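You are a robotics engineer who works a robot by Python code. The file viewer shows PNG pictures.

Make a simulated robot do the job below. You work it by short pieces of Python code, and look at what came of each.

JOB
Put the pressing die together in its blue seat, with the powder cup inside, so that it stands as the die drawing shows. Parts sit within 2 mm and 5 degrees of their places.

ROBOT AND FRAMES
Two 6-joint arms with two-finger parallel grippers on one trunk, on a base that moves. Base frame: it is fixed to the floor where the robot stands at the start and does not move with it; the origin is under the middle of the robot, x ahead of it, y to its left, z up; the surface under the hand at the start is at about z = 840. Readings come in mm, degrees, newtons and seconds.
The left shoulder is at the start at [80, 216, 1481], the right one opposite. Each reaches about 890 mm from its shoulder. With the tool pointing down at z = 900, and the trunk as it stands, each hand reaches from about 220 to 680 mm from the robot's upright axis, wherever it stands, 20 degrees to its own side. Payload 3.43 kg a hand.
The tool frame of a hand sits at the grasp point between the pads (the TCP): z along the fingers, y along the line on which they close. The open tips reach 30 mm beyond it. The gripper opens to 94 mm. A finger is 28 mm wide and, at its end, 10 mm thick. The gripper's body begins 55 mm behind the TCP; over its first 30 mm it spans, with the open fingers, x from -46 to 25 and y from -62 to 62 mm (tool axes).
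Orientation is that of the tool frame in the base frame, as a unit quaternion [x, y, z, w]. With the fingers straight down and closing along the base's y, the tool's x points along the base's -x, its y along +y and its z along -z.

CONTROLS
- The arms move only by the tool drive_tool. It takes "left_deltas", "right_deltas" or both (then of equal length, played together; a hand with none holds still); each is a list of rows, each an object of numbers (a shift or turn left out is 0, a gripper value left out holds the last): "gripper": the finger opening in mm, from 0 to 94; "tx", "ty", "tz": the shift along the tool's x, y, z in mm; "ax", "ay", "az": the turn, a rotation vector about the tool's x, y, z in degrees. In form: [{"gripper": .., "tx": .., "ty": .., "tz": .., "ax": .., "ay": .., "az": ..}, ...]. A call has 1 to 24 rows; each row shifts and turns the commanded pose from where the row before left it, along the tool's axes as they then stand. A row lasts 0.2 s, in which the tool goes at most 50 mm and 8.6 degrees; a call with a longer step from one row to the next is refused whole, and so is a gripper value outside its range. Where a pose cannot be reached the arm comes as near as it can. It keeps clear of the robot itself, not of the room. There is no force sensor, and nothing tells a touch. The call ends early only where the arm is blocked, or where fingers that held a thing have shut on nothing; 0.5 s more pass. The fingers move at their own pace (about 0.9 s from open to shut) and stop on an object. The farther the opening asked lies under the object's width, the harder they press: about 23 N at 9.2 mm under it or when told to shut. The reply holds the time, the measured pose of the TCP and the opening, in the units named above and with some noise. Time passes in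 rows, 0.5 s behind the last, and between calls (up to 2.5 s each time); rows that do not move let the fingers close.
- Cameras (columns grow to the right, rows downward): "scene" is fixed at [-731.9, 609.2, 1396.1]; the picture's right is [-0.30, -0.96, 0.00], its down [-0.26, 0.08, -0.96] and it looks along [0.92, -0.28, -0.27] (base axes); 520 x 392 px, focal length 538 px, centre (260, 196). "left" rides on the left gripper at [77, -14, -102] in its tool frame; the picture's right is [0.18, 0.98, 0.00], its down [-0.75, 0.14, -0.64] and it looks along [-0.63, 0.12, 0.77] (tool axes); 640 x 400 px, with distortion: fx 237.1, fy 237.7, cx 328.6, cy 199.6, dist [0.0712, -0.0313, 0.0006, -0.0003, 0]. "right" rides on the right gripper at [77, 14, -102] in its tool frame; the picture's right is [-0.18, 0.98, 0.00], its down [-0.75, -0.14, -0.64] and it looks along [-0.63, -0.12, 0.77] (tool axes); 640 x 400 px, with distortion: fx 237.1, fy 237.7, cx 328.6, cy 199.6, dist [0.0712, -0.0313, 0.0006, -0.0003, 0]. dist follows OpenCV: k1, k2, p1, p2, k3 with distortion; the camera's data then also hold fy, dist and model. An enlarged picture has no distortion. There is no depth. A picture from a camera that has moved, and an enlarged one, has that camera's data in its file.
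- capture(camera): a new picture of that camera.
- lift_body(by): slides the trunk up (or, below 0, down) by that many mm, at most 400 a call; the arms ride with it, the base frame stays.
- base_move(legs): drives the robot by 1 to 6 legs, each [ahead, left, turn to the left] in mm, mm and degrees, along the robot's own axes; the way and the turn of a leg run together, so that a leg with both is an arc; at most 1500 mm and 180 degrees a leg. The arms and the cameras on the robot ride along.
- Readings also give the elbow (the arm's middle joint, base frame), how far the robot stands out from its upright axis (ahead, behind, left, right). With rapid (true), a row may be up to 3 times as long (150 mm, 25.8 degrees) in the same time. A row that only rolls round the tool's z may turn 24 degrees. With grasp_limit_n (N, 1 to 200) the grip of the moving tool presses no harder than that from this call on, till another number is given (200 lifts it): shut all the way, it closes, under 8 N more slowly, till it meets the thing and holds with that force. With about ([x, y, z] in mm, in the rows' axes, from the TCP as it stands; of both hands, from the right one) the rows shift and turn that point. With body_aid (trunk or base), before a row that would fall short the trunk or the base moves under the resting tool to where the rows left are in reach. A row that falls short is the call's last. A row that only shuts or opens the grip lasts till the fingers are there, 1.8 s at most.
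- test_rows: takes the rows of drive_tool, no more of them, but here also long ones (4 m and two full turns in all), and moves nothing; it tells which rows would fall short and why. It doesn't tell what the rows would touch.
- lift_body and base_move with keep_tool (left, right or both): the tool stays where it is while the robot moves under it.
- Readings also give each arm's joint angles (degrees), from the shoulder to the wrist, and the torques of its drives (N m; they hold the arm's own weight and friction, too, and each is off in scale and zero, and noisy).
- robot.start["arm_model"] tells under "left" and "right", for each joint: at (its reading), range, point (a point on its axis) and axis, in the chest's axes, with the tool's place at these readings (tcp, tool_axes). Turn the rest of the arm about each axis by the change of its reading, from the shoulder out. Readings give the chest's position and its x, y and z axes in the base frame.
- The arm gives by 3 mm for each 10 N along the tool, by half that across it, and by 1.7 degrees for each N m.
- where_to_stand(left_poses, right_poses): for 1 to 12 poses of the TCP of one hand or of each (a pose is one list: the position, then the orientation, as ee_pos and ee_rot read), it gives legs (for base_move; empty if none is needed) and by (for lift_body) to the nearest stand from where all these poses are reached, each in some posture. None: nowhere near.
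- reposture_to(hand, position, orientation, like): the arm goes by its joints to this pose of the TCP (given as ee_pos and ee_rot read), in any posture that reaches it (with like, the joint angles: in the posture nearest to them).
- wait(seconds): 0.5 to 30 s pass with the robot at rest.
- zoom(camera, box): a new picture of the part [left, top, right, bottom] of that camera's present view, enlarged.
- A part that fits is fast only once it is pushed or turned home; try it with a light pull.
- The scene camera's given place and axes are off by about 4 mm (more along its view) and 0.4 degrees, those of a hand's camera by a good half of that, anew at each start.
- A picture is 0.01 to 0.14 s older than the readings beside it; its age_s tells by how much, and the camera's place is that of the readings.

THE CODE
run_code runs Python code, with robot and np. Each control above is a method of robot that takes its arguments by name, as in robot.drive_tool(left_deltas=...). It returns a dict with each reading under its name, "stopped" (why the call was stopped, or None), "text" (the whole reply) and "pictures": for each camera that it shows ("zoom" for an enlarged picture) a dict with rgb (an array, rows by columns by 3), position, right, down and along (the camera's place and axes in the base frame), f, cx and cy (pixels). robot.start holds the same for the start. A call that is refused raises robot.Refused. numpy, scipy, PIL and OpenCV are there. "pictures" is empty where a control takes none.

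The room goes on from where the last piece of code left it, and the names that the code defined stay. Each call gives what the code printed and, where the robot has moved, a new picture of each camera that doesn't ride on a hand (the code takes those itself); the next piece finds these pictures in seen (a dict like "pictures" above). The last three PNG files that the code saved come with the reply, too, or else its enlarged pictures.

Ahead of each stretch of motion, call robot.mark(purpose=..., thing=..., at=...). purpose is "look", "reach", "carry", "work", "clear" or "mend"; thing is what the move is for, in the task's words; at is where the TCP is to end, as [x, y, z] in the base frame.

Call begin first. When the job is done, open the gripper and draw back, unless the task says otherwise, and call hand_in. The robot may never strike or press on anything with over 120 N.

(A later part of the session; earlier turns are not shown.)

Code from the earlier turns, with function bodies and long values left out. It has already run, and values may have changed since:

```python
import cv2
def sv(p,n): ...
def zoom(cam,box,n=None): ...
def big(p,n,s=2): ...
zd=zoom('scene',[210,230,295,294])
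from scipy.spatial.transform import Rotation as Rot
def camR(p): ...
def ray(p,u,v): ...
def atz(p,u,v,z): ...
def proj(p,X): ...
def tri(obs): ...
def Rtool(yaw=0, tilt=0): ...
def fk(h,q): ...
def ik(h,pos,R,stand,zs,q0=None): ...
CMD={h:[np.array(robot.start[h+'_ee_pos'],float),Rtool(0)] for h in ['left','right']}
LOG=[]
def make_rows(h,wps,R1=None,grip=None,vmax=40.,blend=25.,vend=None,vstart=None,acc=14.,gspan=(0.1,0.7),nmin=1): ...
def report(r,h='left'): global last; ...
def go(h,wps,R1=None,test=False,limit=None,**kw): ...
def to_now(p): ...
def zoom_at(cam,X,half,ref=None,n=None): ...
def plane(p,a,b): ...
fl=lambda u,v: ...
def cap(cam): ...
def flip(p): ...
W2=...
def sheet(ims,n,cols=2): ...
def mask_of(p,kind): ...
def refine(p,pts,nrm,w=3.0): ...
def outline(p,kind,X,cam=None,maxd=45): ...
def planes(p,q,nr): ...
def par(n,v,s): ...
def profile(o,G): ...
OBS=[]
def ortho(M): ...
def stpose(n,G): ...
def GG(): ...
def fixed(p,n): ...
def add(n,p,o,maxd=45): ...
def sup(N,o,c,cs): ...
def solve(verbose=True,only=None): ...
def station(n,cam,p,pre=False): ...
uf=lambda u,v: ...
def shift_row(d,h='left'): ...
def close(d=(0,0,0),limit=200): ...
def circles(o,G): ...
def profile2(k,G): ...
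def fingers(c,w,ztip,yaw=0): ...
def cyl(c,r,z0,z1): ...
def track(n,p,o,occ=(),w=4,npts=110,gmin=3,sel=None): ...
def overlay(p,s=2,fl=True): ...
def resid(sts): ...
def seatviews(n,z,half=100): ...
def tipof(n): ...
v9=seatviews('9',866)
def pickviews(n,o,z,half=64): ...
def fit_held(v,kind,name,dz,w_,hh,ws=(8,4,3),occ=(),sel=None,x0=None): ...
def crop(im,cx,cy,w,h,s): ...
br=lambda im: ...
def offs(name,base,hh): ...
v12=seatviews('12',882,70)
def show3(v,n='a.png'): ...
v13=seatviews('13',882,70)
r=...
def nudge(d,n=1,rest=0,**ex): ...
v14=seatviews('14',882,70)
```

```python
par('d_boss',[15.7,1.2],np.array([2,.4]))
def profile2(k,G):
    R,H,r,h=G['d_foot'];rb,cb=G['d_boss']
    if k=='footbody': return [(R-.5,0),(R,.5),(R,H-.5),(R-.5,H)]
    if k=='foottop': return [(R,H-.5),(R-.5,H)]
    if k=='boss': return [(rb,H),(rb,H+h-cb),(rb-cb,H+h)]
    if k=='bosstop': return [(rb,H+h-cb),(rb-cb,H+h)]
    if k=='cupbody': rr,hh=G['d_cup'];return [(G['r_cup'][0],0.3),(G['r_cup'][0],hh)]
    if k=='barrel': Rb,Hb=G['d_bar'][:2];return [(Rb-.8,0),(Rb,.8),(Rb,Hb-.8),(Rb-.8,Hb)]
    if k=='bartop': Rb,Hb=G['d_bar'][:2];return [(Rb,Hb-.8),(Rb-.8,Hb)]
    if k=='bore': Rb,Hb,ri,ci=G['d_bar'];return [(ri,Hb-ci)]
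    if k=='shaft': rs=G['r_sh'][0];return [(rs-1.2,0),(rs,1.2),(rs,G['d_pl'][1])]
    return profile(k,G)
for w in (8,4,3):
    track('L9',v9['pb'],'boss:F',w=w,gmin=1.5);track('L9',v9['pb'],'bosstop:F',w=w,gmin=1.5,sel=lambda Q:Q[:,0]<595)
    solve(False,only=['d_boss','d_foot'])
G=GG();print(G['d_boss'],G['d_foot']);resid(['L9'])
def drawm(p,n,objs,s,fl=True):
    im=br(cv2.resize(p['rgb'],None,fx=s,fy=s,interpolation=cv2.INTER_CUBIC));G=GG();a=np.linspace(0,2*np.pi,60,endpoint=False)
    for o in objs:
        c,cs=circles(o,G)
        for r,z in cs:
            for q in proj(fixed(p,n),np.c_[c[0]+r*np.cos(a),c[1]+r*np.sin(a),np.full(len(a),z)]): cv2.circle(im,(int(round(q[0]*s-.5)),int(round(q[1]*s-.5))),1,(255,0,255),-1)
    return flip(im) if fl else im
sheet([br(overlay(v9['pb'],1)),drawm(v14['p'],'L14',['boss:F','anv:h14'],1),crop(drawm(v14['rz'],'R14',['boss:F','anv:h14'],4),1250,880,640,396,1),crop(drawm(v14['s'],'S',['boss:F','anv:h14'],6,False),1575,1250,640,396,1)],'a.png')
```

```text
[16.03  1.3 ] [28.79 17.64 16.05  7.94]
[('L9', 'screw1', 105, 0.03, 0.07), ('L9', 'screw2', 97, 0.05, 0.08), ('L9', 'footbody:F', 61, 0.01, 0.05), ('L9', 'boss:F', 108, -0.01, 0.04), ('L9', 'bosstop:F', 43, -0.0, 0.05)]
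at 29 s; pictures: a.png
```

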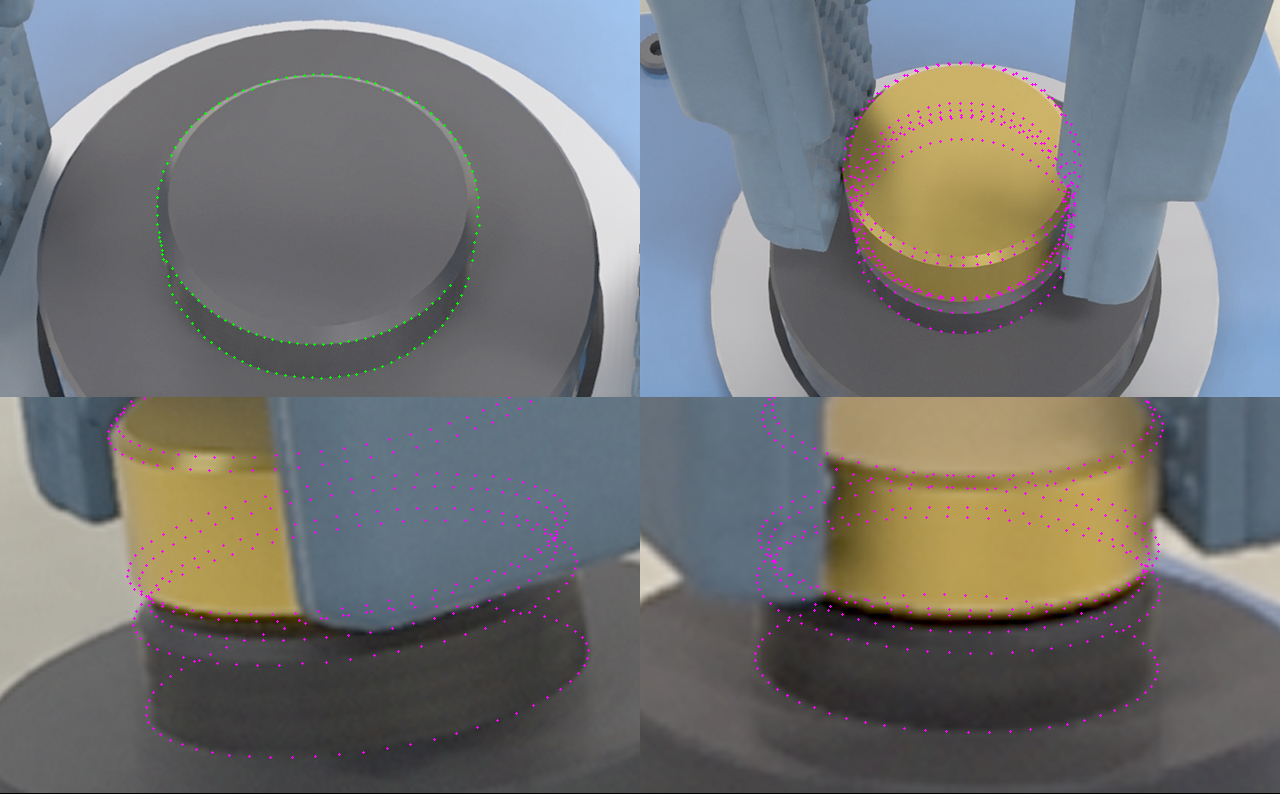

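```python
def setdown(d,opening,rest=3):
    d=np.array(d,float);r=robot.drive_tool(left_deltas=[shift_row(d)]+[{'tz':0.}]*rest+[dict(gripper=float(opening))]);CMD['left'][0]=CMD['left'][0]+d;report(r);return r
setdown([0,0,-1.4],52)
v15=seatviews('15',882,70);print('tip',tipof('L15'),tipof('L15')-CMD['left'][0])
fit_held(v15,'anv','A1',2.2,52,12,ws=(6,3,2),x0=[*GG()['F'][:2],40.2]);offs('A1','F',25.7);resid(['L15','R15',v15['s']]);show3(v15)
```

```text
t 30.6 stopped None | cmd [603.9  71.7 912.3] pos [602.7  73.3 912.7] rot err [ 0.    0.   -0.11] w 52.1 chest [261.5, -97.8, 1425.3]
   q [19.1, -25.9, 0.0, 128.7, 0.0, -102.7, 1.1] tau [1.23, 1.23, -0.24, 6.96, -0.18, -0.07, -0.13]
tip [602.18  74.4  881.49] [ -1.72   2.7  -30.81]
A1 [601.76  74.27  40.31] offset [0.36 0.92 0.25]
[('R15', 'screw1', 52, 0.01, 0.05), ('R15', 'screw2', 64, -0.02, 0.03), ('R15', 'screw3', 51, -0.02, 0.05), ('L15', 'screw1', 96, 0.06, 0.07), ('L15', 'screw2', 86, 0.14, 0.16), ('L15', 'anv:A1', 60, -0.01, 0.14), ('R15', 'anv:A1', 49, 0.06, 0.08), ('S', 'anv:A1', 110, 0.12, 0.13)]
at 31 s; pictures: scene, a.png
```

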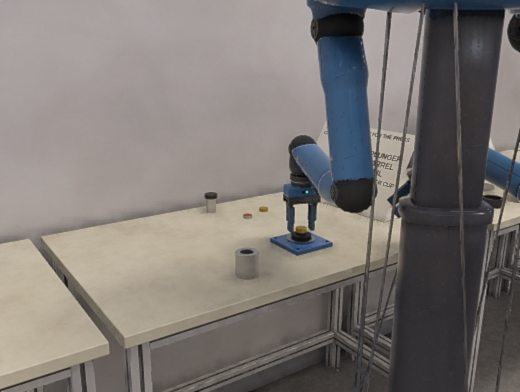

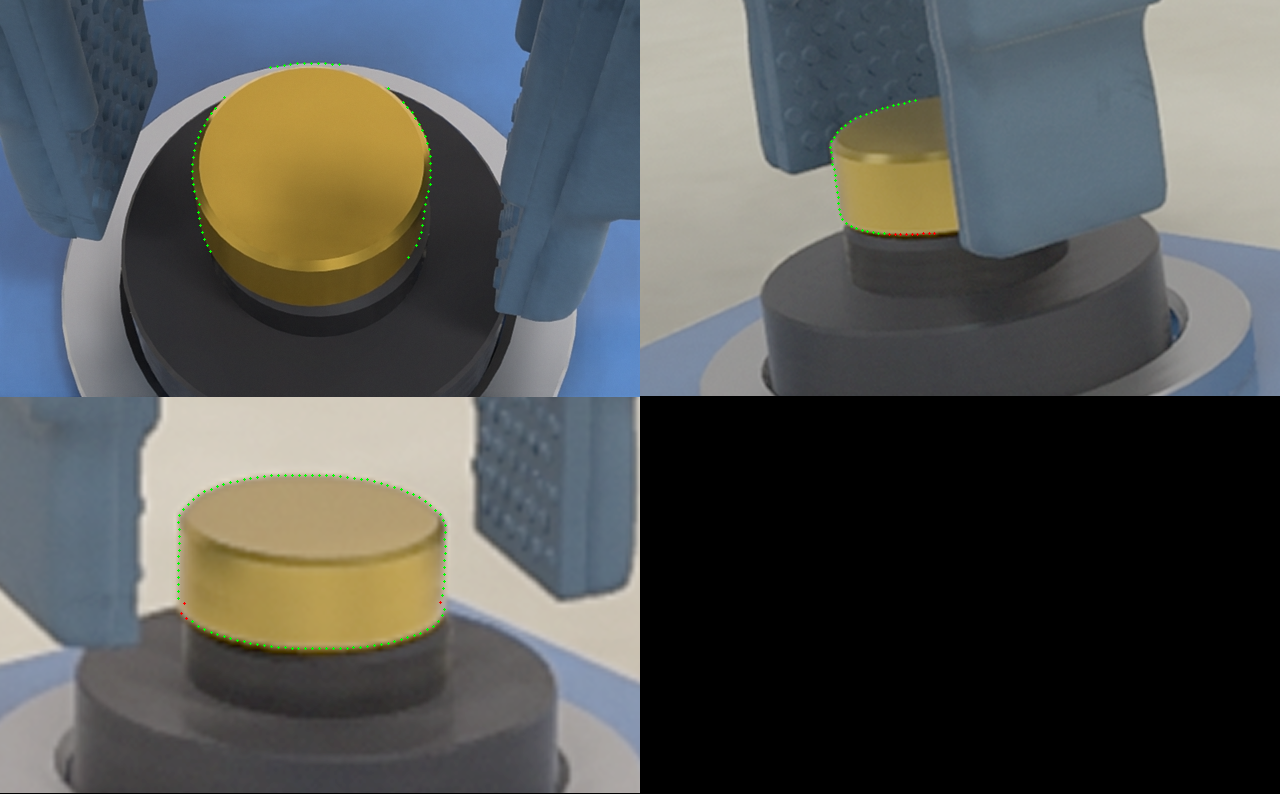

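```python
G=GG();t=np.array([G['cup'][0]+1.0,G['cup'][1]-2.1,874.2]);c=CMD['left'][0].copy()
robot.mark(purpose='reach',thing='powder cup',at=[float(x) for x in t])
go('left',[c+[0,0,36],[t[0],t[1],930],t],vmax=40,acc=9,blend=[17,30])
v16=pickviews('16','cup',846);add('L16',v16['p'],'cup',90)
add('L16',zoom_at('left',[*G['anvB'],845],54,v16['L']),'anvB',60)
solve(False,only=['s_L16']);print('tip',tipof('L16'),'cup',GG()['cup']);resid(['L16'])
sheet([overlay(v16['p'],1),flip(v16['r']),v16['s'],flip(v16['L'])],'a.png')
```

```text
t 33.6 stopped None | cmd [878.85 150.97 874.2 ] pos [878.6 152.6 870.6] rot err [ 0.    0.   -0.11] w 52.1 chest [261.8, -97.8, 1425.3]
   q [29.2, 19.1, 0.0, 74.2, 0.0, -93.4, -9.1] tau [0.71, 14.58, -0.13, 6.97, -0.19, -0.06, -0.09]
none L16 anvB
tip [876.69 153.01 840.59] cup [877.85 153.07]
[('L16', 'cup', 80, 0.01, 0.01)]
at 34 s; pictures: scene, a.png
```

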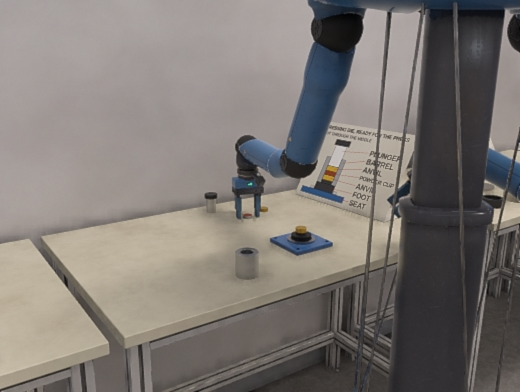

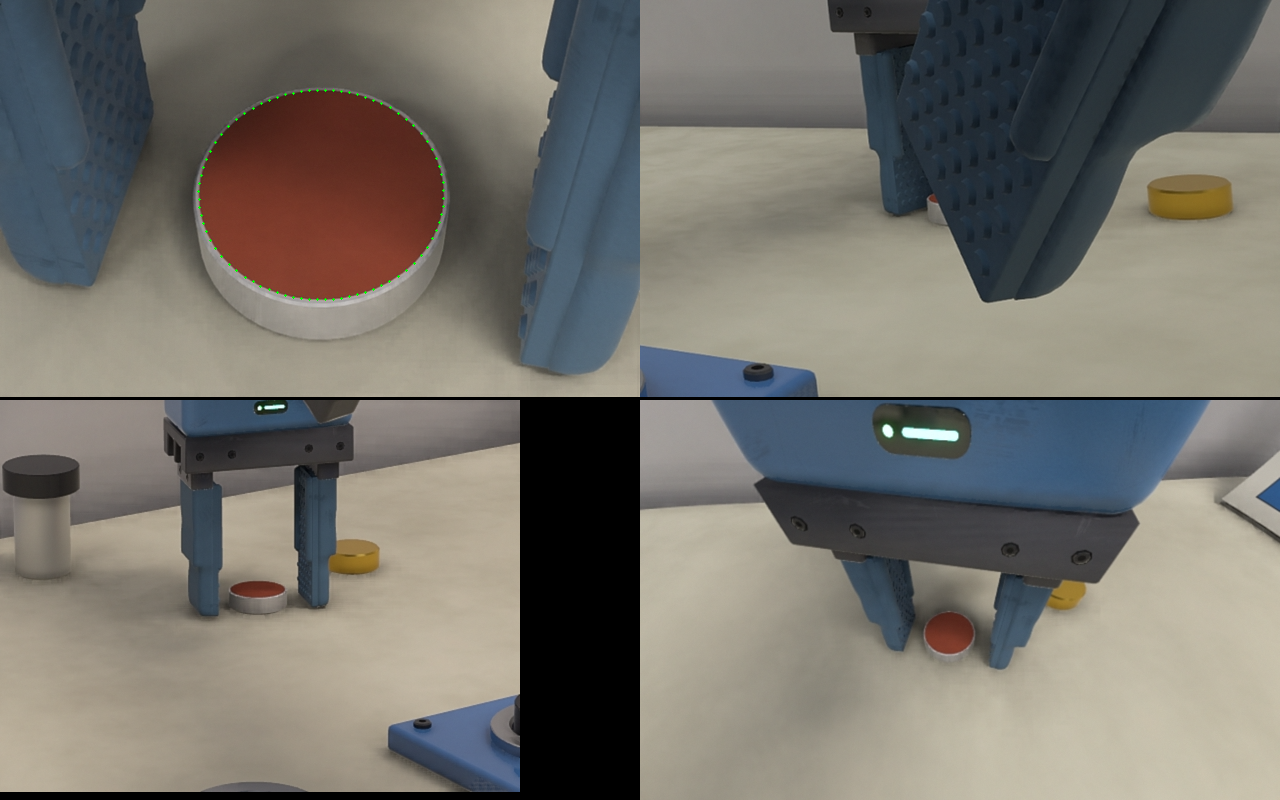

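```python
def go(h,wps,R1=None,test=False,limit=None,rest=0,**kw):
    rows,new=make_rows(h,wps,R1,**kw);rows=rows+[{'tz':0.}]*min(rest,24-len(rows))
    if test:
        r=robot.test_rows(**{h+'_deltas':rows});print(len(rows),'rows:',r['text']);return r
    ex={} if limit is None else dict(grasp_limit_n=limit)
    r=robot.drive_tool(**{h+'_deltas':rows},**ex);CMD[h]=new;report(r,h);return r
r=close((0.8,0,0.8),limit=8)
assert 28<r['left_width']<33
L=cap('left');station('L17','left',L);p=zoom_at('left',[*GG()['cup'],846],64,L);add('L17',p,'cup',90);solve(False,only=['s_L17']);tp=tipof('L17');print('tip',tp,tp-CMD['left'][0],'tip-cup',tp-[*GG()['cup'],GG()['zt'][0]])
OBS[:]=[b for b in OBS if b['st']!='L17']
dcup=tp-[*GG()['cup'],GG()['zt'][0]]
AX=GG()['F'][:2]+[0.2,0.45]
t=np.array([*AX,GG()['zt'][0]+52.1+4])+dcup-[-1.8,2.2,-31.1];print(t)
robot.mark(purpose='carry',thing='powder cup',at=[float(x) for x in t-[0,0,4]])
c=CMD['left'][0].copy()
go('left',[c+[0,0,66],[t[0],t[1],952],t],vmax=32,acc=6,blend=[35,22],vend=2,rest=4)
v18=seatviews('18',896,70);tp=tipof('L18');print('tip',tp,tp-CMD['left'][0])
fit_held(v18,'cup','h18',dcup[2],31,10,ws=(5,3,2),x0=tp-dcup-[0,0,GG()['zt'][0]]);offs('h18','A1',11.75);resid(['L18','R18',v18['s']]);show3(v18)
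```

```text
t 36.1 stopped None | cmd [879.65 150.97 875.  ] pos [879.1 151.8 873.2] rot err [ 0.    0.11 -0.11] w 31.0 chest [261.6, -97.8, 1425.3]
   q [29.2, 19.3, 0.0, 74.3, 0.0, -93.7, -9.1] tau [0.97, 14.96, -0.21, 6.57, -0.21, -0.01, -0.09]
tip [877.39 153.29 842.3 ] [ -2.26   2.32 -32.7 ] tip-cup [-0.46  0.22  3.18]
[602.94  71.82 929.5 ]
t 40.1 stopped None | cmd [602.94  71.82 929.5 ] pos [602.4  71.3 927.1] rot err [ 0.    0.11 -0.11] w 31.0 chest [261.6, -97.8, 1425.3]
   q [18.6, -25.8, 0.0, 131.5, 0.0, -105.8, 1.5] tau [1.19, 0.86, -0.11, 7.0, -0.15, -0.13, -0.07]
tip [600.54  72.93 897.37] [ -2.4    1.1  -32.13]
h18 [600.73  72.69  55.62] offset [-0.67 -0.67  3.57]
[('R18', 'screw1', 54, 0.02, 0.04), ('R18', 'screw2', 64, -0.02, 0.04), ('R18', 'screw3', 51, -0.02, 0.05), ('L18', 'screw1', 87, 0.02, 0.07), ('L18', 'screw2', 120, 0.11, 0.13), ('L18', 'cup:h18', 84, 0.04, 0.04), ('R18', 'cup:h18', 24, -0.0, 0.07), ('S', 'cup:h18', 73, 0.15, 0.15)]
at 40 s; pictures: scene, a.png
```

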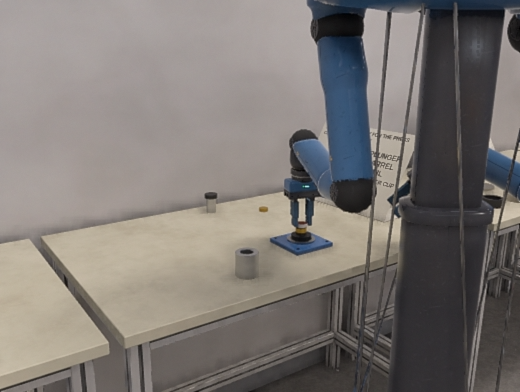

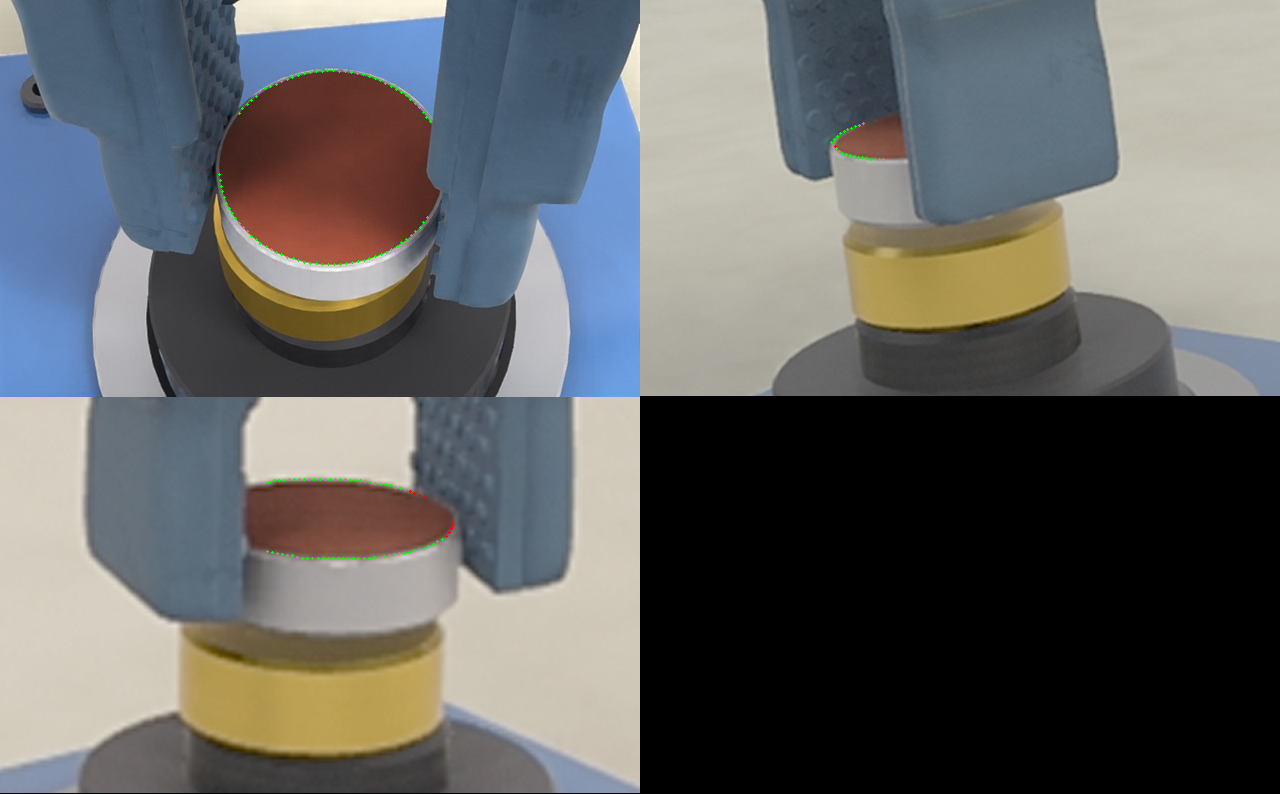

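```python
nudge([0.95,0.85,-2.9],2,rest=3)
v19=seatviews('19',895,70);tp=tipof('L19');print('tip',tp,tp-CMD['left'][0])
dcup=tipof('L18')-GG()['h18']
fit_held(v19,'cup','h19',0,31,10,ws=(4,3,2),x0=tp-dcup);offs('h19','A1',11.75);resid(['L19','R19',v19['s']]);show3(v19)
```

```text
t 41.2 stopped None | cmd [603.89  72.67 926.6 ] pos [604.2  74.  925.4] rot err [ 0.    0.11 -0.11] w 31.0 chest [261.4, -97.8, 1425.3]
   q [19.0, -25.6, 0.0, 130.9, 0.0, -105.4, 1.1] tau [0.97, 0.2, -0.34, 6.82, -0.18, -0.13, -0.08]
tip [602.07  74.18 895.11] [ -1.82   1.51 -31.5 ]
h19 [602.25  73.95  53.37] offset [0.85 0.59 1.31]
[('R19', 'screw1', 54, 0.0, 0.04), ('R19', 'screw2', 64, -0.02, 0.04), ('R19', 'screw3', 51, -0.01, 0.04), ('L19', 'screw1', 89, 0.04, 0.07), ('L19', 'screw2', 81, 0.1, 0.11), ('L19', 'cup:h19', 84, 0.04, 0.04), ('R19', 'cup:h19', 24, 0.0, 0.03), ('S', 'cup:h19', 73, 0.13, 0.13)]
at 41 s; pictures: scene, a.png
```

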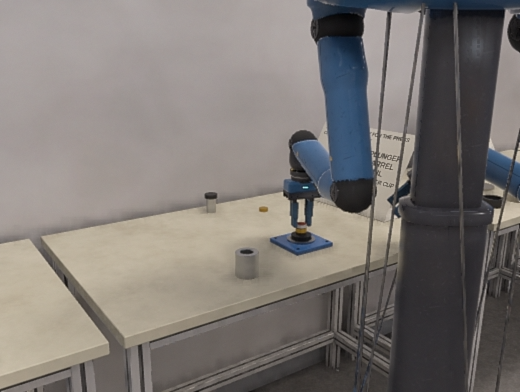

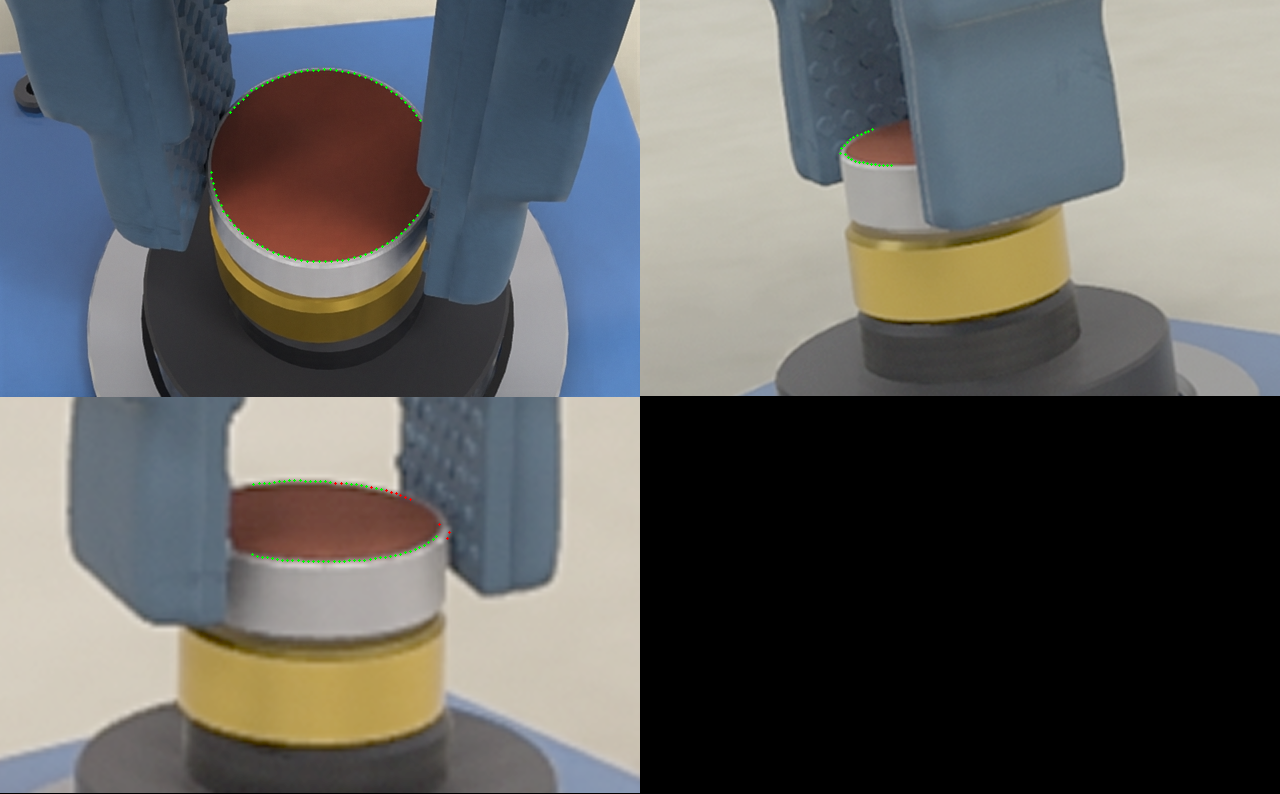

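```python
nudge([-0.6,-0.4,-1.5],1,rest=2)
v20=seatviews('20',895,70);tp=tipof('L20');print('tip',tp,tp-CMD['left'][0])
fit_held(v20,'cup','h20',0,31,10,ws=(4,3,2),x0=tp-dcup);offs('h20','A1',11.75);resid(['L20','R20',v20['s']]);show3(v20)
```

```text
t 41.9 stopped None | cmd [603.29  72.27 925.1 ] pos [604.   72.9 923.9] rot err [ 0.    0.11 -0.11] w 31.0 chest [261.4, -97.7, 1425.3]
   q [18.7, -25.6, 0.0, 130.8, 0.0, -105.2, 1.4] tau [1.38, 0.01, -0.18, 6.39, -0.1, -0.08, -0.08]
tip [601.76  73.31 894.19] [ -1.53   1.04 -30.91]
h20 [602.    73.09  52.36] offset [ 0.6  -0.27  0.3 ]
[('R20', 'screw1', 54, -0.02, 0.05), ('R20', 'screw2', 65, -0.02, 0.04), ('R20', 'screw3', 52, -0.02, 0.05), ('L20', 'screw1', 89, 0.03, 0.07), ('L20', 'screw2', 82, 0.08, 0.1), ('L20', 'cup:h20', 84, 0.02, 0.03), ('R20', 'cup:h20', 24, 0.0, 0.04), ('S', 'cup:h20', 73, 0.12, 0.12)]
at 42 s; pictures: scene, a.png
```

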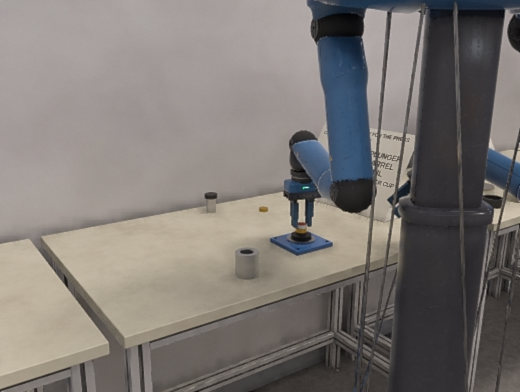

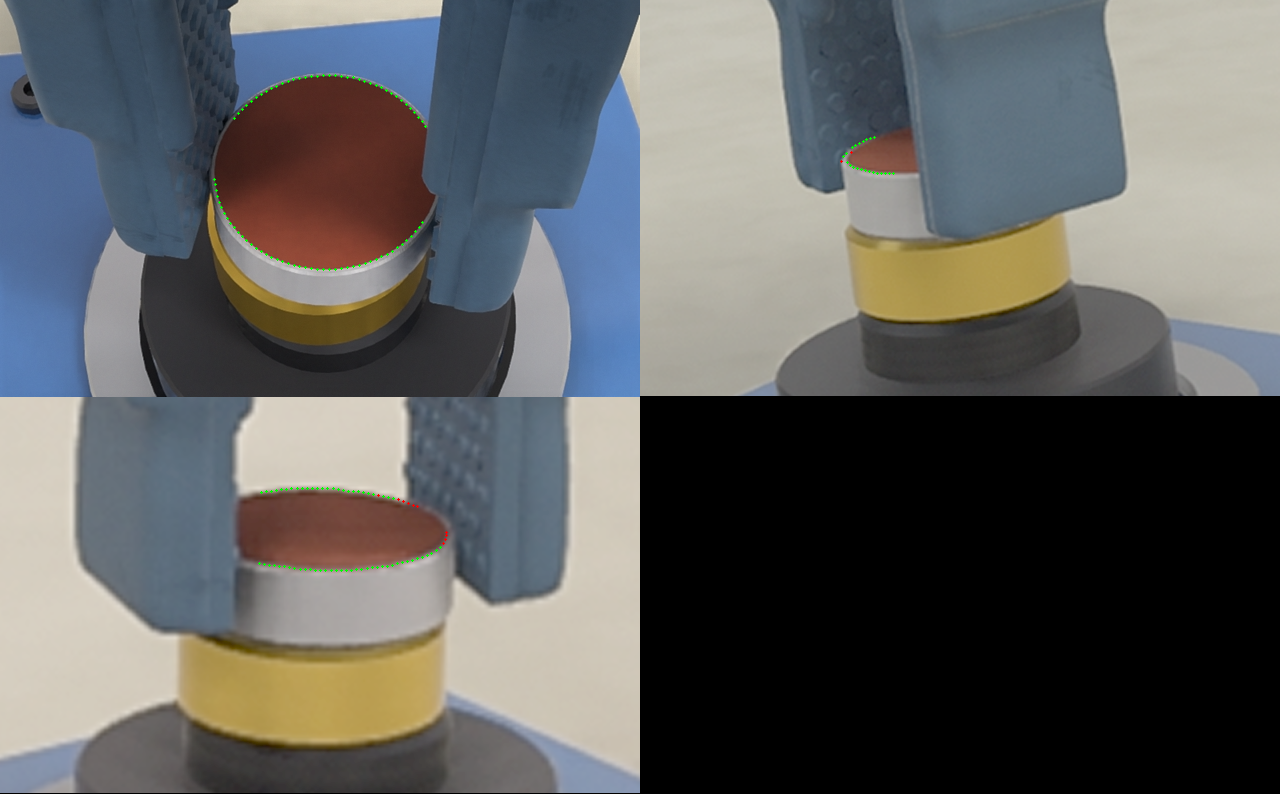

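```python
nudge([-0.2,0.35,0.0],1,rest=2)
v21=seatviews('21',895,70);tp=tipof('L21');print('tip',tp,tp-CMD['left'][0])
fit_held(v21,'cup','h21',0,31,10,ws=(4,3,2),x0=tp-dcup);offs('h21','A1',11.75);resid(['L21','R21',v21['s']]);show3(v21)
```

```text
t 42.6 stopped None | cmd [603.09  72.62 925.1 ] pos [603.   72.4 924.5] rot err [ 0.    0.11 -0.11] w 31.0 chest [261.4, -97.8, 1425.3]
   q [18.8, -25.8, 0.0, 130.9, 0.0, -105.1, 1.3] tau [0.84, 0.55, -0.15, 6.42, -0.2, -0.16, -0.13]
tip [600.82  73.58 894.17] [ -2.27   0.95 -30.94]
h21 [601.03  73.36  52.35] offset [-0.37  0.    0.29]
[('R21', 'screw1', 53, -0.0, 0.05), ('R21', 'screw2', 65, -0.02, 0.03), ('R21', 'screw3', 51, -0.01, 0.05), ('L21', 'screw1', 89, 0.04, 0.08), ('L21', 'screw2', 82, 0.1, 0.11), ('L21', 'cup:h21', 84, 0.02, 0.02), ('R21', 'cup:h21', 24, 0.01, 0.03), ('S', 'cup:h21', 73, 0.13, 0.15)]
at 43 s; pictures: scene, a.png
```

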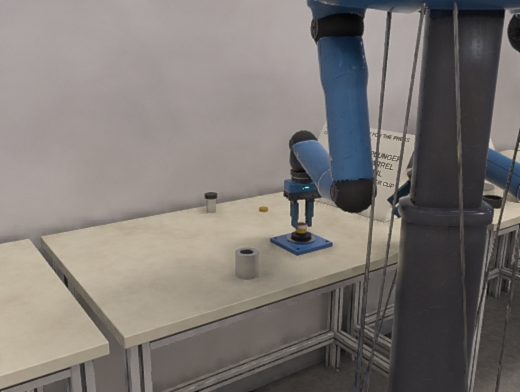

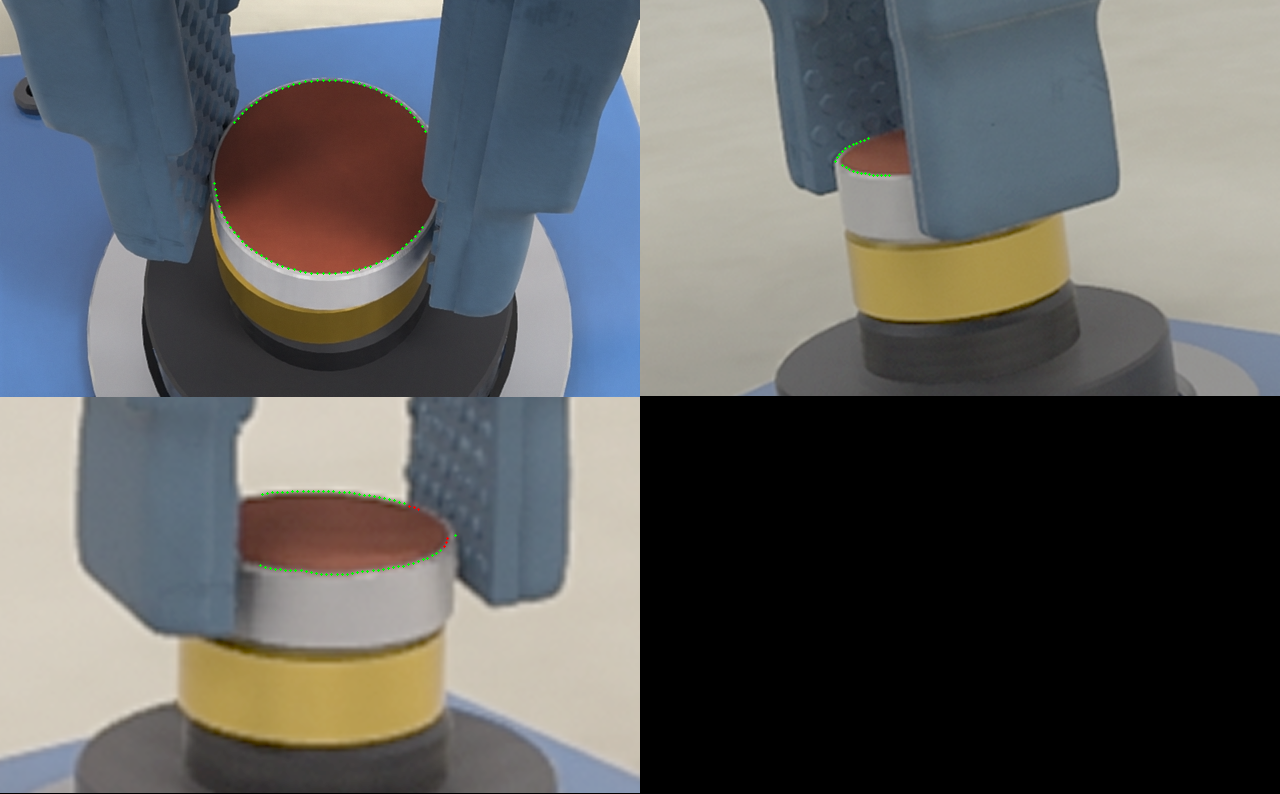

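```python
robot.mark(purpose='clear',thing='powder cup',at=[float(x) for x in CMD['left'][0]])
r=robot.drive_tool(left_deltas=[dict(gripper=52.)]);report(r)
v22=seatviews('22',895,70);tp=tipof('L22');print('tip',tp,tp-CMD['left'][0])
fit_held(v22,'cup','C',0,52,10,ws=(5,3,2),x0=GG()['h21']);offs('C','A1',11.75);resid(['L22','R22',v22['s']]);show3(v22)
```

```text
t 43.4 stopped None | cmd [603.09  72.62 925.1 ] pos [603.   72.4 924.2] rot err [ 0.    0.11 -0.11] w 52.2 chest [261.5, -97.8, 1425.3]
   q [18.8, -25.8, 0.0, 130.9, 0.0, -105.1, 1.3] tau [0.86, 0.85, -0.46, 6.65, -0.21, -0.11, -0.11]
tip [600.84  73.6  893.89] [ -2.25   0.97 -31.21]
C [601.04  73.36  52.33] offset [-0.36  0.01  0.27]
[('R22', 'screw1', 54, 0.0, 0.05), ('R22', 'screw2', 65, -0.02, 0.03), ('R22', 'screw3', 51, -0.03, 0.05), ('L22', 'screw1', 89, 0.05, 0.07), ('L22', 'screw2', 81, 0.09, 0.13), ('L22', 'cup:C', 110, 0.03, 0.03), ('R22', 'cup:C', 44, 0.03, 0.04), ('S', 'cup:C', 109, 0.11, 0.13)]
at 43 s; pictures: scene, a.png
```

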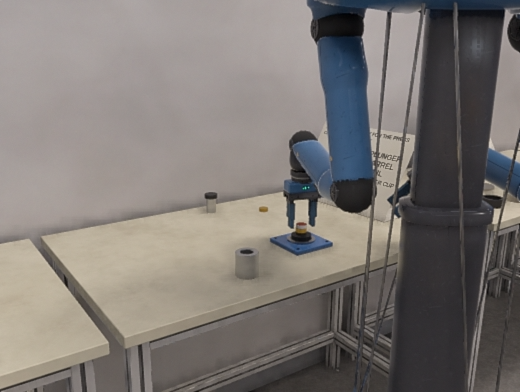

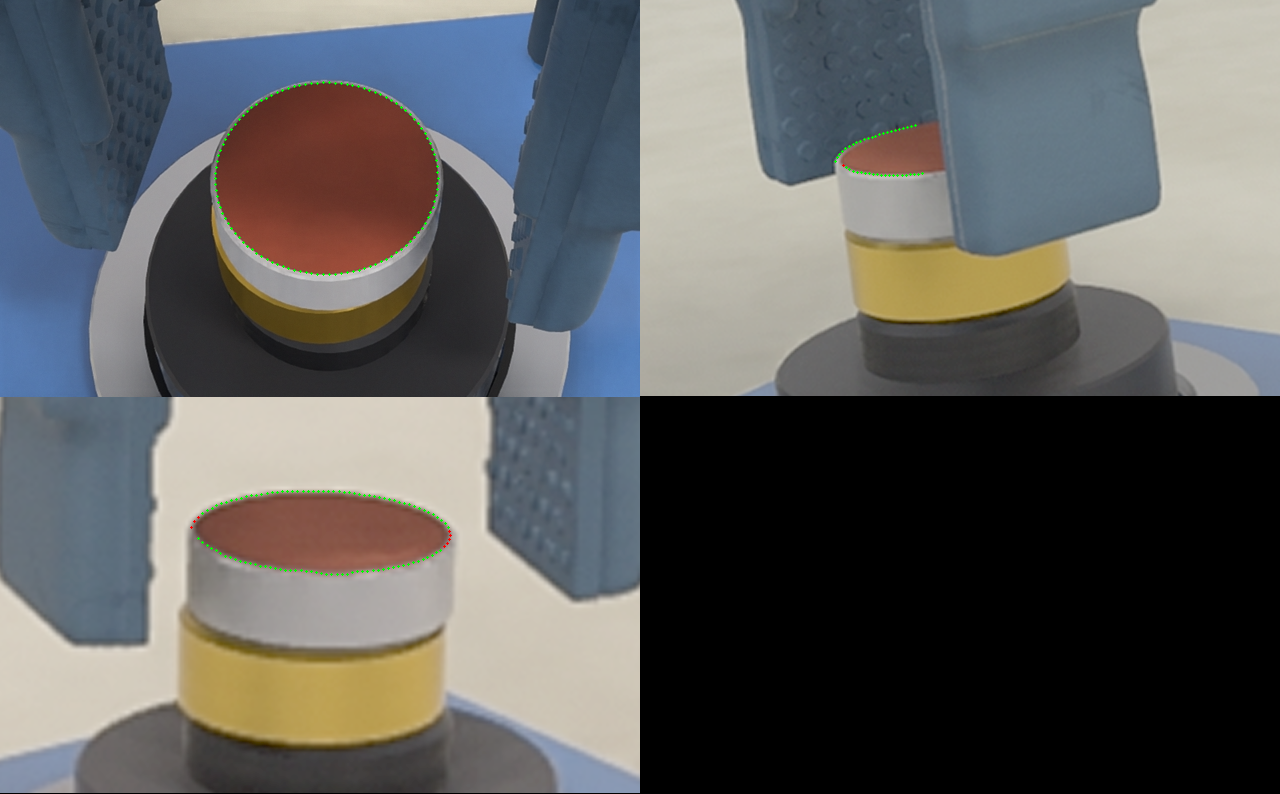

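```python
G=GG();t=np.array([G['anvB'][0]+1.3,G['anvB'][1]-2.0,875.3]);c=CMD['left'][0].copy()
robot.mark(purpose='reach',thing='anvil',at=[float(x) for x in t])
go('left',[c+[0,0,32],[t[0],t[1],930],t],vmax=40,acc=8,blend=[16,30],vend=2)
v23=pickviews('23','anvB',846);add('L23',v23['p'],'anvB',90)
solve(False,only=['s_L23']);print('tip',tipof('L23'),'anvB',GG()['anvB']);resid(['L23'])
sheet([overlay(v23['p'],1),flip(v23['r']),v23['s']],'a.png')
```

```text
t 47.0 stopped None | cmd [933.49  79.35 875.3 ] pos [935.1  81.3 874.6] rot err [ 0.    0.11 -0.11] w 52.2 chest [261.5, -97.8, 1425.3]
   q [20.6, 28.9, 0.0, 59.4, 0.0, -88.3, -0.4] tau [1.32, 17.06, -0.2, 6.41, -0.17, -0.05, -0.12]
tip [932.28  82.11 843.62] anvB [932.19  81.35]
[('L23', 'anvB', 87, -0.0, 0.06)]
at 47 s; pictures: scene, a.png
```

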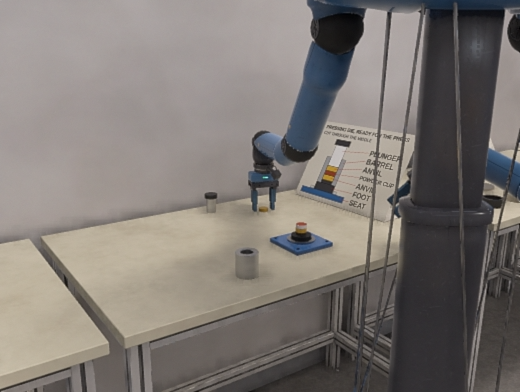

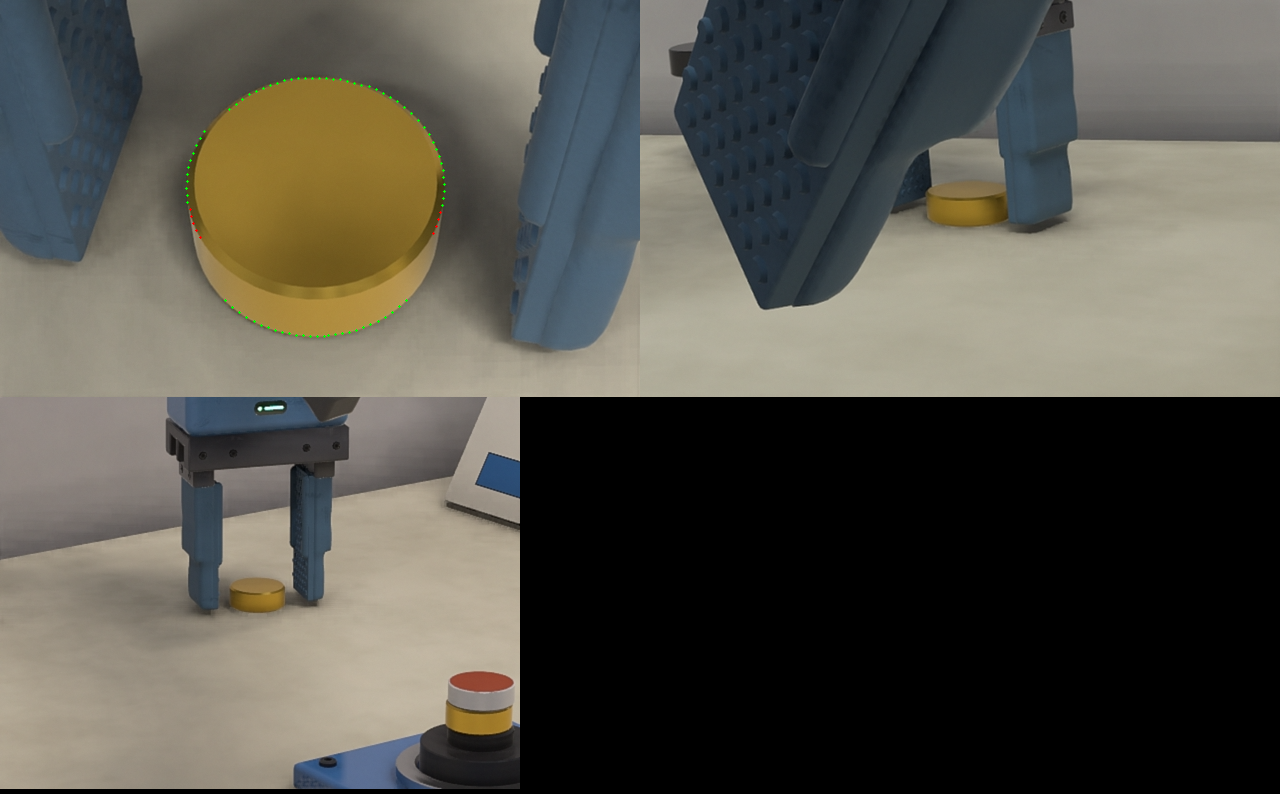

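```python
r=close(limit=14)
assert 28<r['left_width']<33
t=np.array([603.5,72.2,939.6])
robot.mark(purpose='carry',thing='anvil',at=[float(x) for x in t-[0,0,3.3]])
c=CMD['left'][0].copy()
go('left',[c+[0,0,72],[t[0],t[1],963],t],vmax=36,acc=7,blend=[36,22],vend=2,rest=4)
v24=seatviews('24',907,70);tp=tipof('L24');print('tip',tp,tp-CMD['left'][0])
fit_held(v24,'anv','h24',3.4,31,12,ws=(8,4,2.5));offs('h24','C',9.8);resid(['L24','R24',v24['s']]);show3(v24)
```

```text
t 48.3 stopped None | cmd [933.49  79.35 875.3 ] pos [934.6  81.8 874.8] rot err [ 0.    0.11 -0.11] w 30.9 chest [261.5, -97.8, 1425.3]
   q [20.6, 28.8, 0.0, 59.5, 0.0, -88.4, -0.5] tau [0.63, 16.33, -0.11, 6.86, -0.16, -0.07, -0.09]
t 52.4 stopped None | cmd [603.5  72.2 939.6] pos [605.6  72.3 940.9] rot err [ 0.   -0.23  0.  ] w 30.9 chest [261.7, -97.7, 1425.3]
   q [19.0, -25.0, 0.0, 133.4, 0.0, -108.1, 1.2] tau [0.99, 0.68, -0.11, 6.79, -0.17, -0.07, -0.08]
tip [603.57  73.94 910.06] [  0.07   1.74 -29.54]
h24 [603.02  73.65  67.12] offset [1.63 0.3  5.  ]
[('R24', 'screw1', 54, 0.01, 0.05), ('R24', 'screw2', 62, -0.02, 0.04), ('R24', 'screw3', 51, -0.03, 0.05), ('L24', 'screw1', 81, 0.02, 0.07), ('L24', 'screw2', 116, 0.09, 0.11), ('L24', 'anv:h24', 72, 0.0, 0.04), ('R24', 'anv:h24', 38, 0.01, 0.14), ('S', 'anv:h24', 60, 0.14, 0.19)]
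at 52 s; pictures: scene, a.png
```

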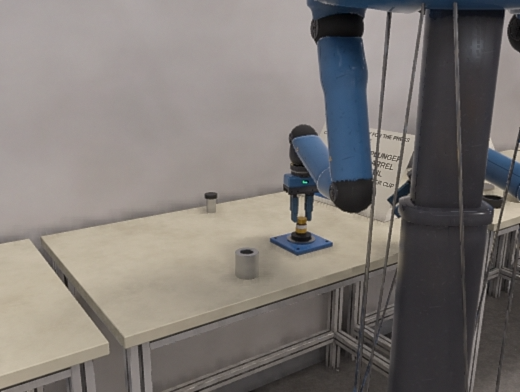

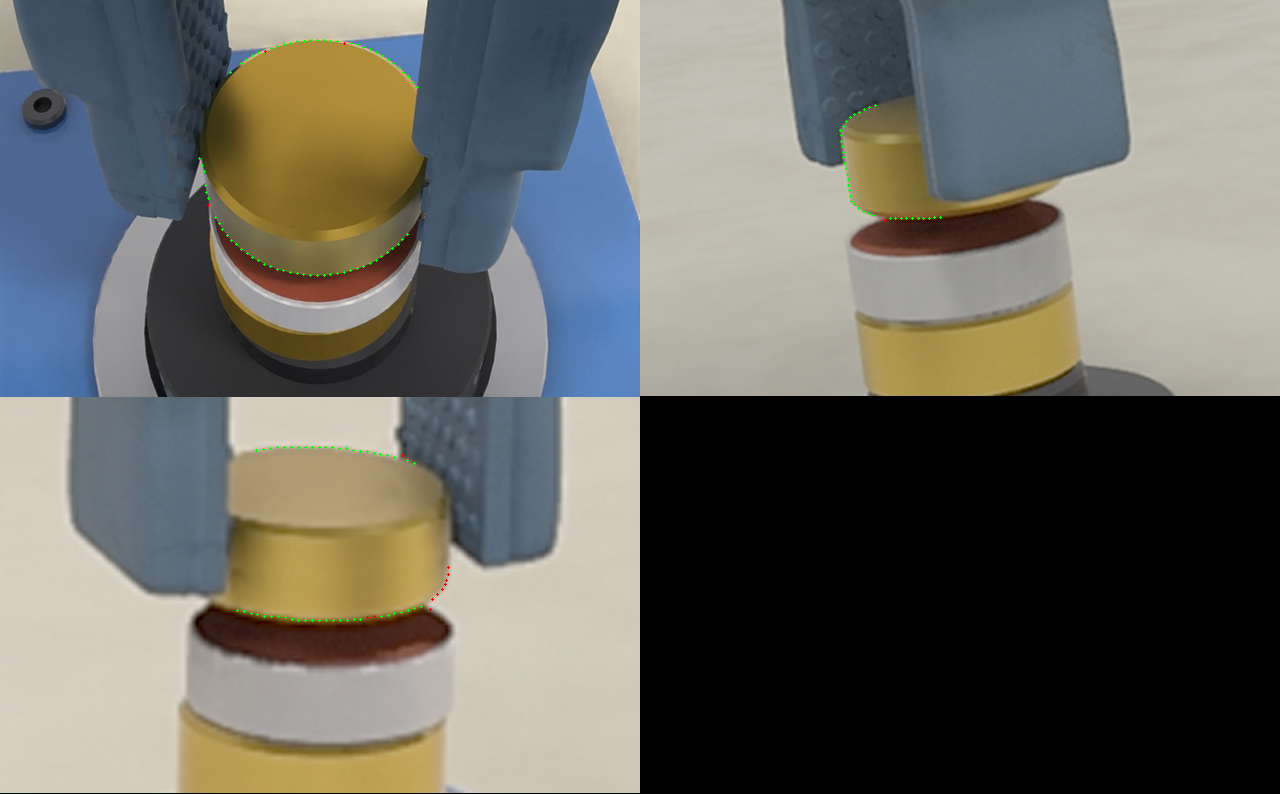

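```python
danv=tipof('L24')-GG()['h24']
nudge([-1.3,-0.1,-3.6],2,rest=3)
v25=seatviews('25',906,70);tp=tipof('L25');print('tip',tp,tp-CMD['left'][0])
fit_held(v25,'anv','h25',0,31,12,ws=(4,3,2),x0=tp-danv);offs('h25','C',9.8);resid(['L25','R25',v25['s']]);show3(v25)
```

```text
t 53.5 stopped None | cmd [602.2  72.1 936. ] pos [603.8  73.3 936.6] rot err [ 0.   -0.23  0.  ] w 30.9 chest [261.6, -97.7, 1425.3]
   q [18.8, -25.5, 0.0, 132.8, 0.0, -107.1, 1.3] tau [1.04, 1.15, -0.1, 6.9, -0.17, -0.17, -0.04]
tip [601.73  73.67 905.59] [ -0.47   1.57 -30.41]
h25 [601.73  73.63  61.65] offset [ 0.33  0.27 -0.48]
[('R25', 'screw1', 54, 0.01, 0.05), ('R25', 'screw2', 62, -0.03, 0.04), ('R25', 'screw3', 52, -0.02, 0.05), ('L25', 'screw1', 84, 0.03, 0.07), ('L25', 'screw2', 117, 0.09, 0.11), ('L25', 'anv:h25', 56, -0.14, 0.14), ('R25', 'anv:h25', 47, -0.05, 0.09), ('S', 'anv:h25', 52, -0.06, 0.09)]
at 54 s; pictures: scene, a.png
```

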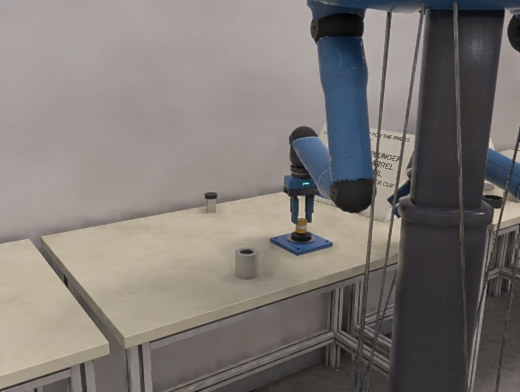

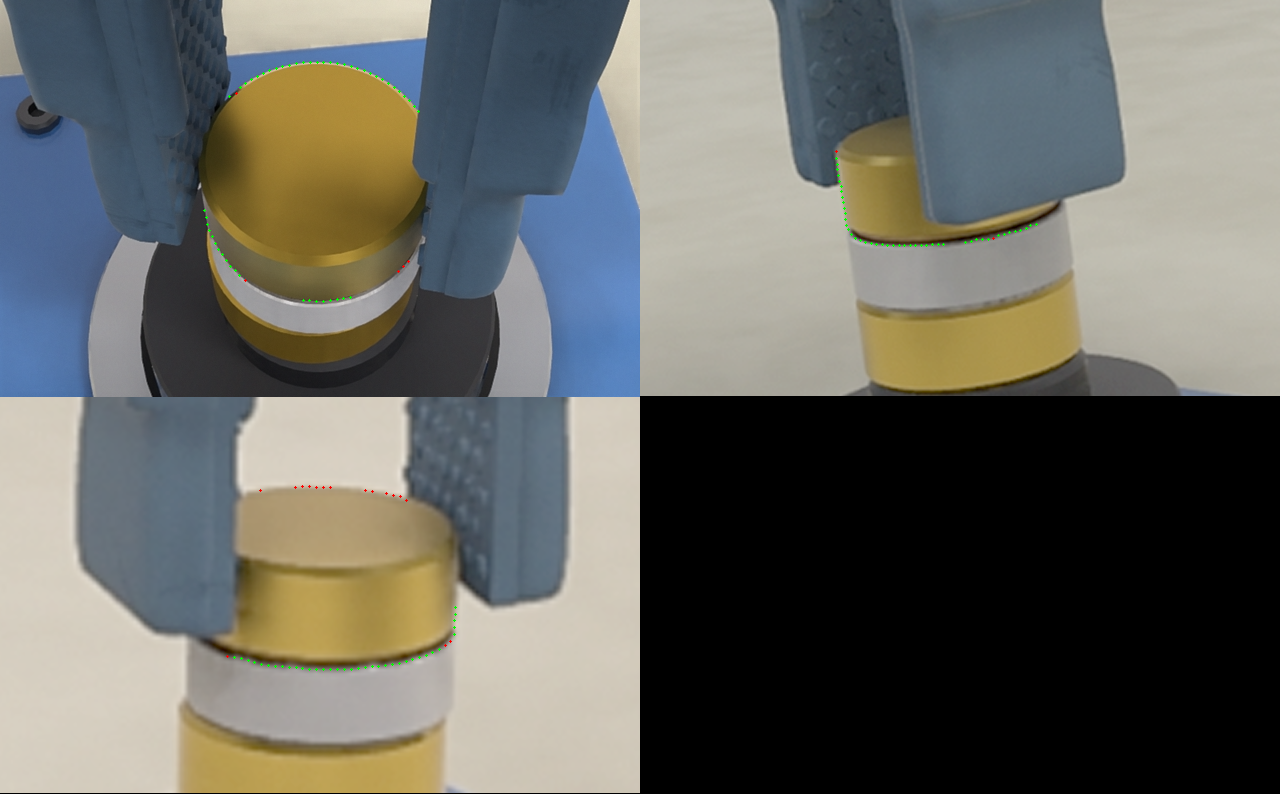

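```python
print(tipof('L25')-danv-[*GG()['F'][:2],62.13])
OBS[:]=[b for b in OBS if not b['o'].endswith('h25')]
robot.mark(purpose='clear',thing='anvil',at=[float(x) for x in CMD['left'][0]])
r=robot.drive_tool(left_deltas=[dict(gripper=60.)]);report(r)
v26=seatviews('26',906,70);tp=tipof('L26');print('tip',tp,tp-CMD['left'][0])
fit_held(v26,'anv','A2',0,60,12,ws=(4,3,2),x0=[601.2,73.4,62.4],sel=lambda Q:Q[:,2]>904.5);offs('A2','C',9.8);resid(['L26','R26',v26['s']]);show3(v26)
par('d_bar',[28.8,64,16.5,1.6],np.array([1,4,1,.6]));par('B0',[446.5,277,0],np.array([8,8,.05]))
rb=zoom_at('right',[447,277,870],54,v26['R'])
for w in (12,7,4,3):
    track('S',zd,'barrel:B0',w=w,gmin=2);track('R26',rb,'barrel:B0',w=w,gmin=2);track('R2',W2['barrel'],'barrel:B0',w=w,gmin=2)
    solve(False,only=['B0','d_bar'])
print(GG()['B0'],GG()['d_bar']);resid([zd,rb,W2['barrel']])
sheet([overlay(zd,1,False),overlay(rb,1),overlay(W2['barrel'],1)],'b.png')
```

```text
[-0.22  0.02  0.52]
t 54.5 stopped None | cmd [602.2  72.1 936. ] pos [603.9  73.3 936.4] rot err [ 0.   -0.23  0.  ] w 59.8 chest [261.5, -97.8, 1425.3]
   q [18.8, -25.5, 0.0, 132.8, 0.0, -107.1, 1.3] tau [1.08, 0.57, -0.24, 6.66, -0.21, -0.09, -0.06]
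tip [601.85  73.67 905.37] [ -0.35   1.57 -30.63]
A2 [601.36  73.47  61.96] offset [-0.04  0.12 -0.17]
[('R26', 'screw1', 54, -0.01, 0.04), ('R26', 'screw2', 66, -0.03, 0.04), ('R26', 'screw3', 52, -0.03, 0.05), ('L26', 'screw1', 83, 0.03, 0.07), ('L26', 'screw2', 110, 0.09, 0.11), ('L26', 'anv:A2', 63, 0.09, 0.1), ('R26', 'anv:A2', 29, -0.03, 0.15), ('S', 'anv:A2', 60, -0.09, 0.15)]
[445.01 277.5   -0.  ] [28.92 62.02 16.5   1.6 ]
[('S', 'barrel:B0', 106, 0.03, 0.08), ('R26', 'barrel:B0', 52, -0.05, 0.09), ('R2', 'barrel:B0', 89, -0.01, 0.1)]
at 55 s; pictures: scene, a.png, b.png
```

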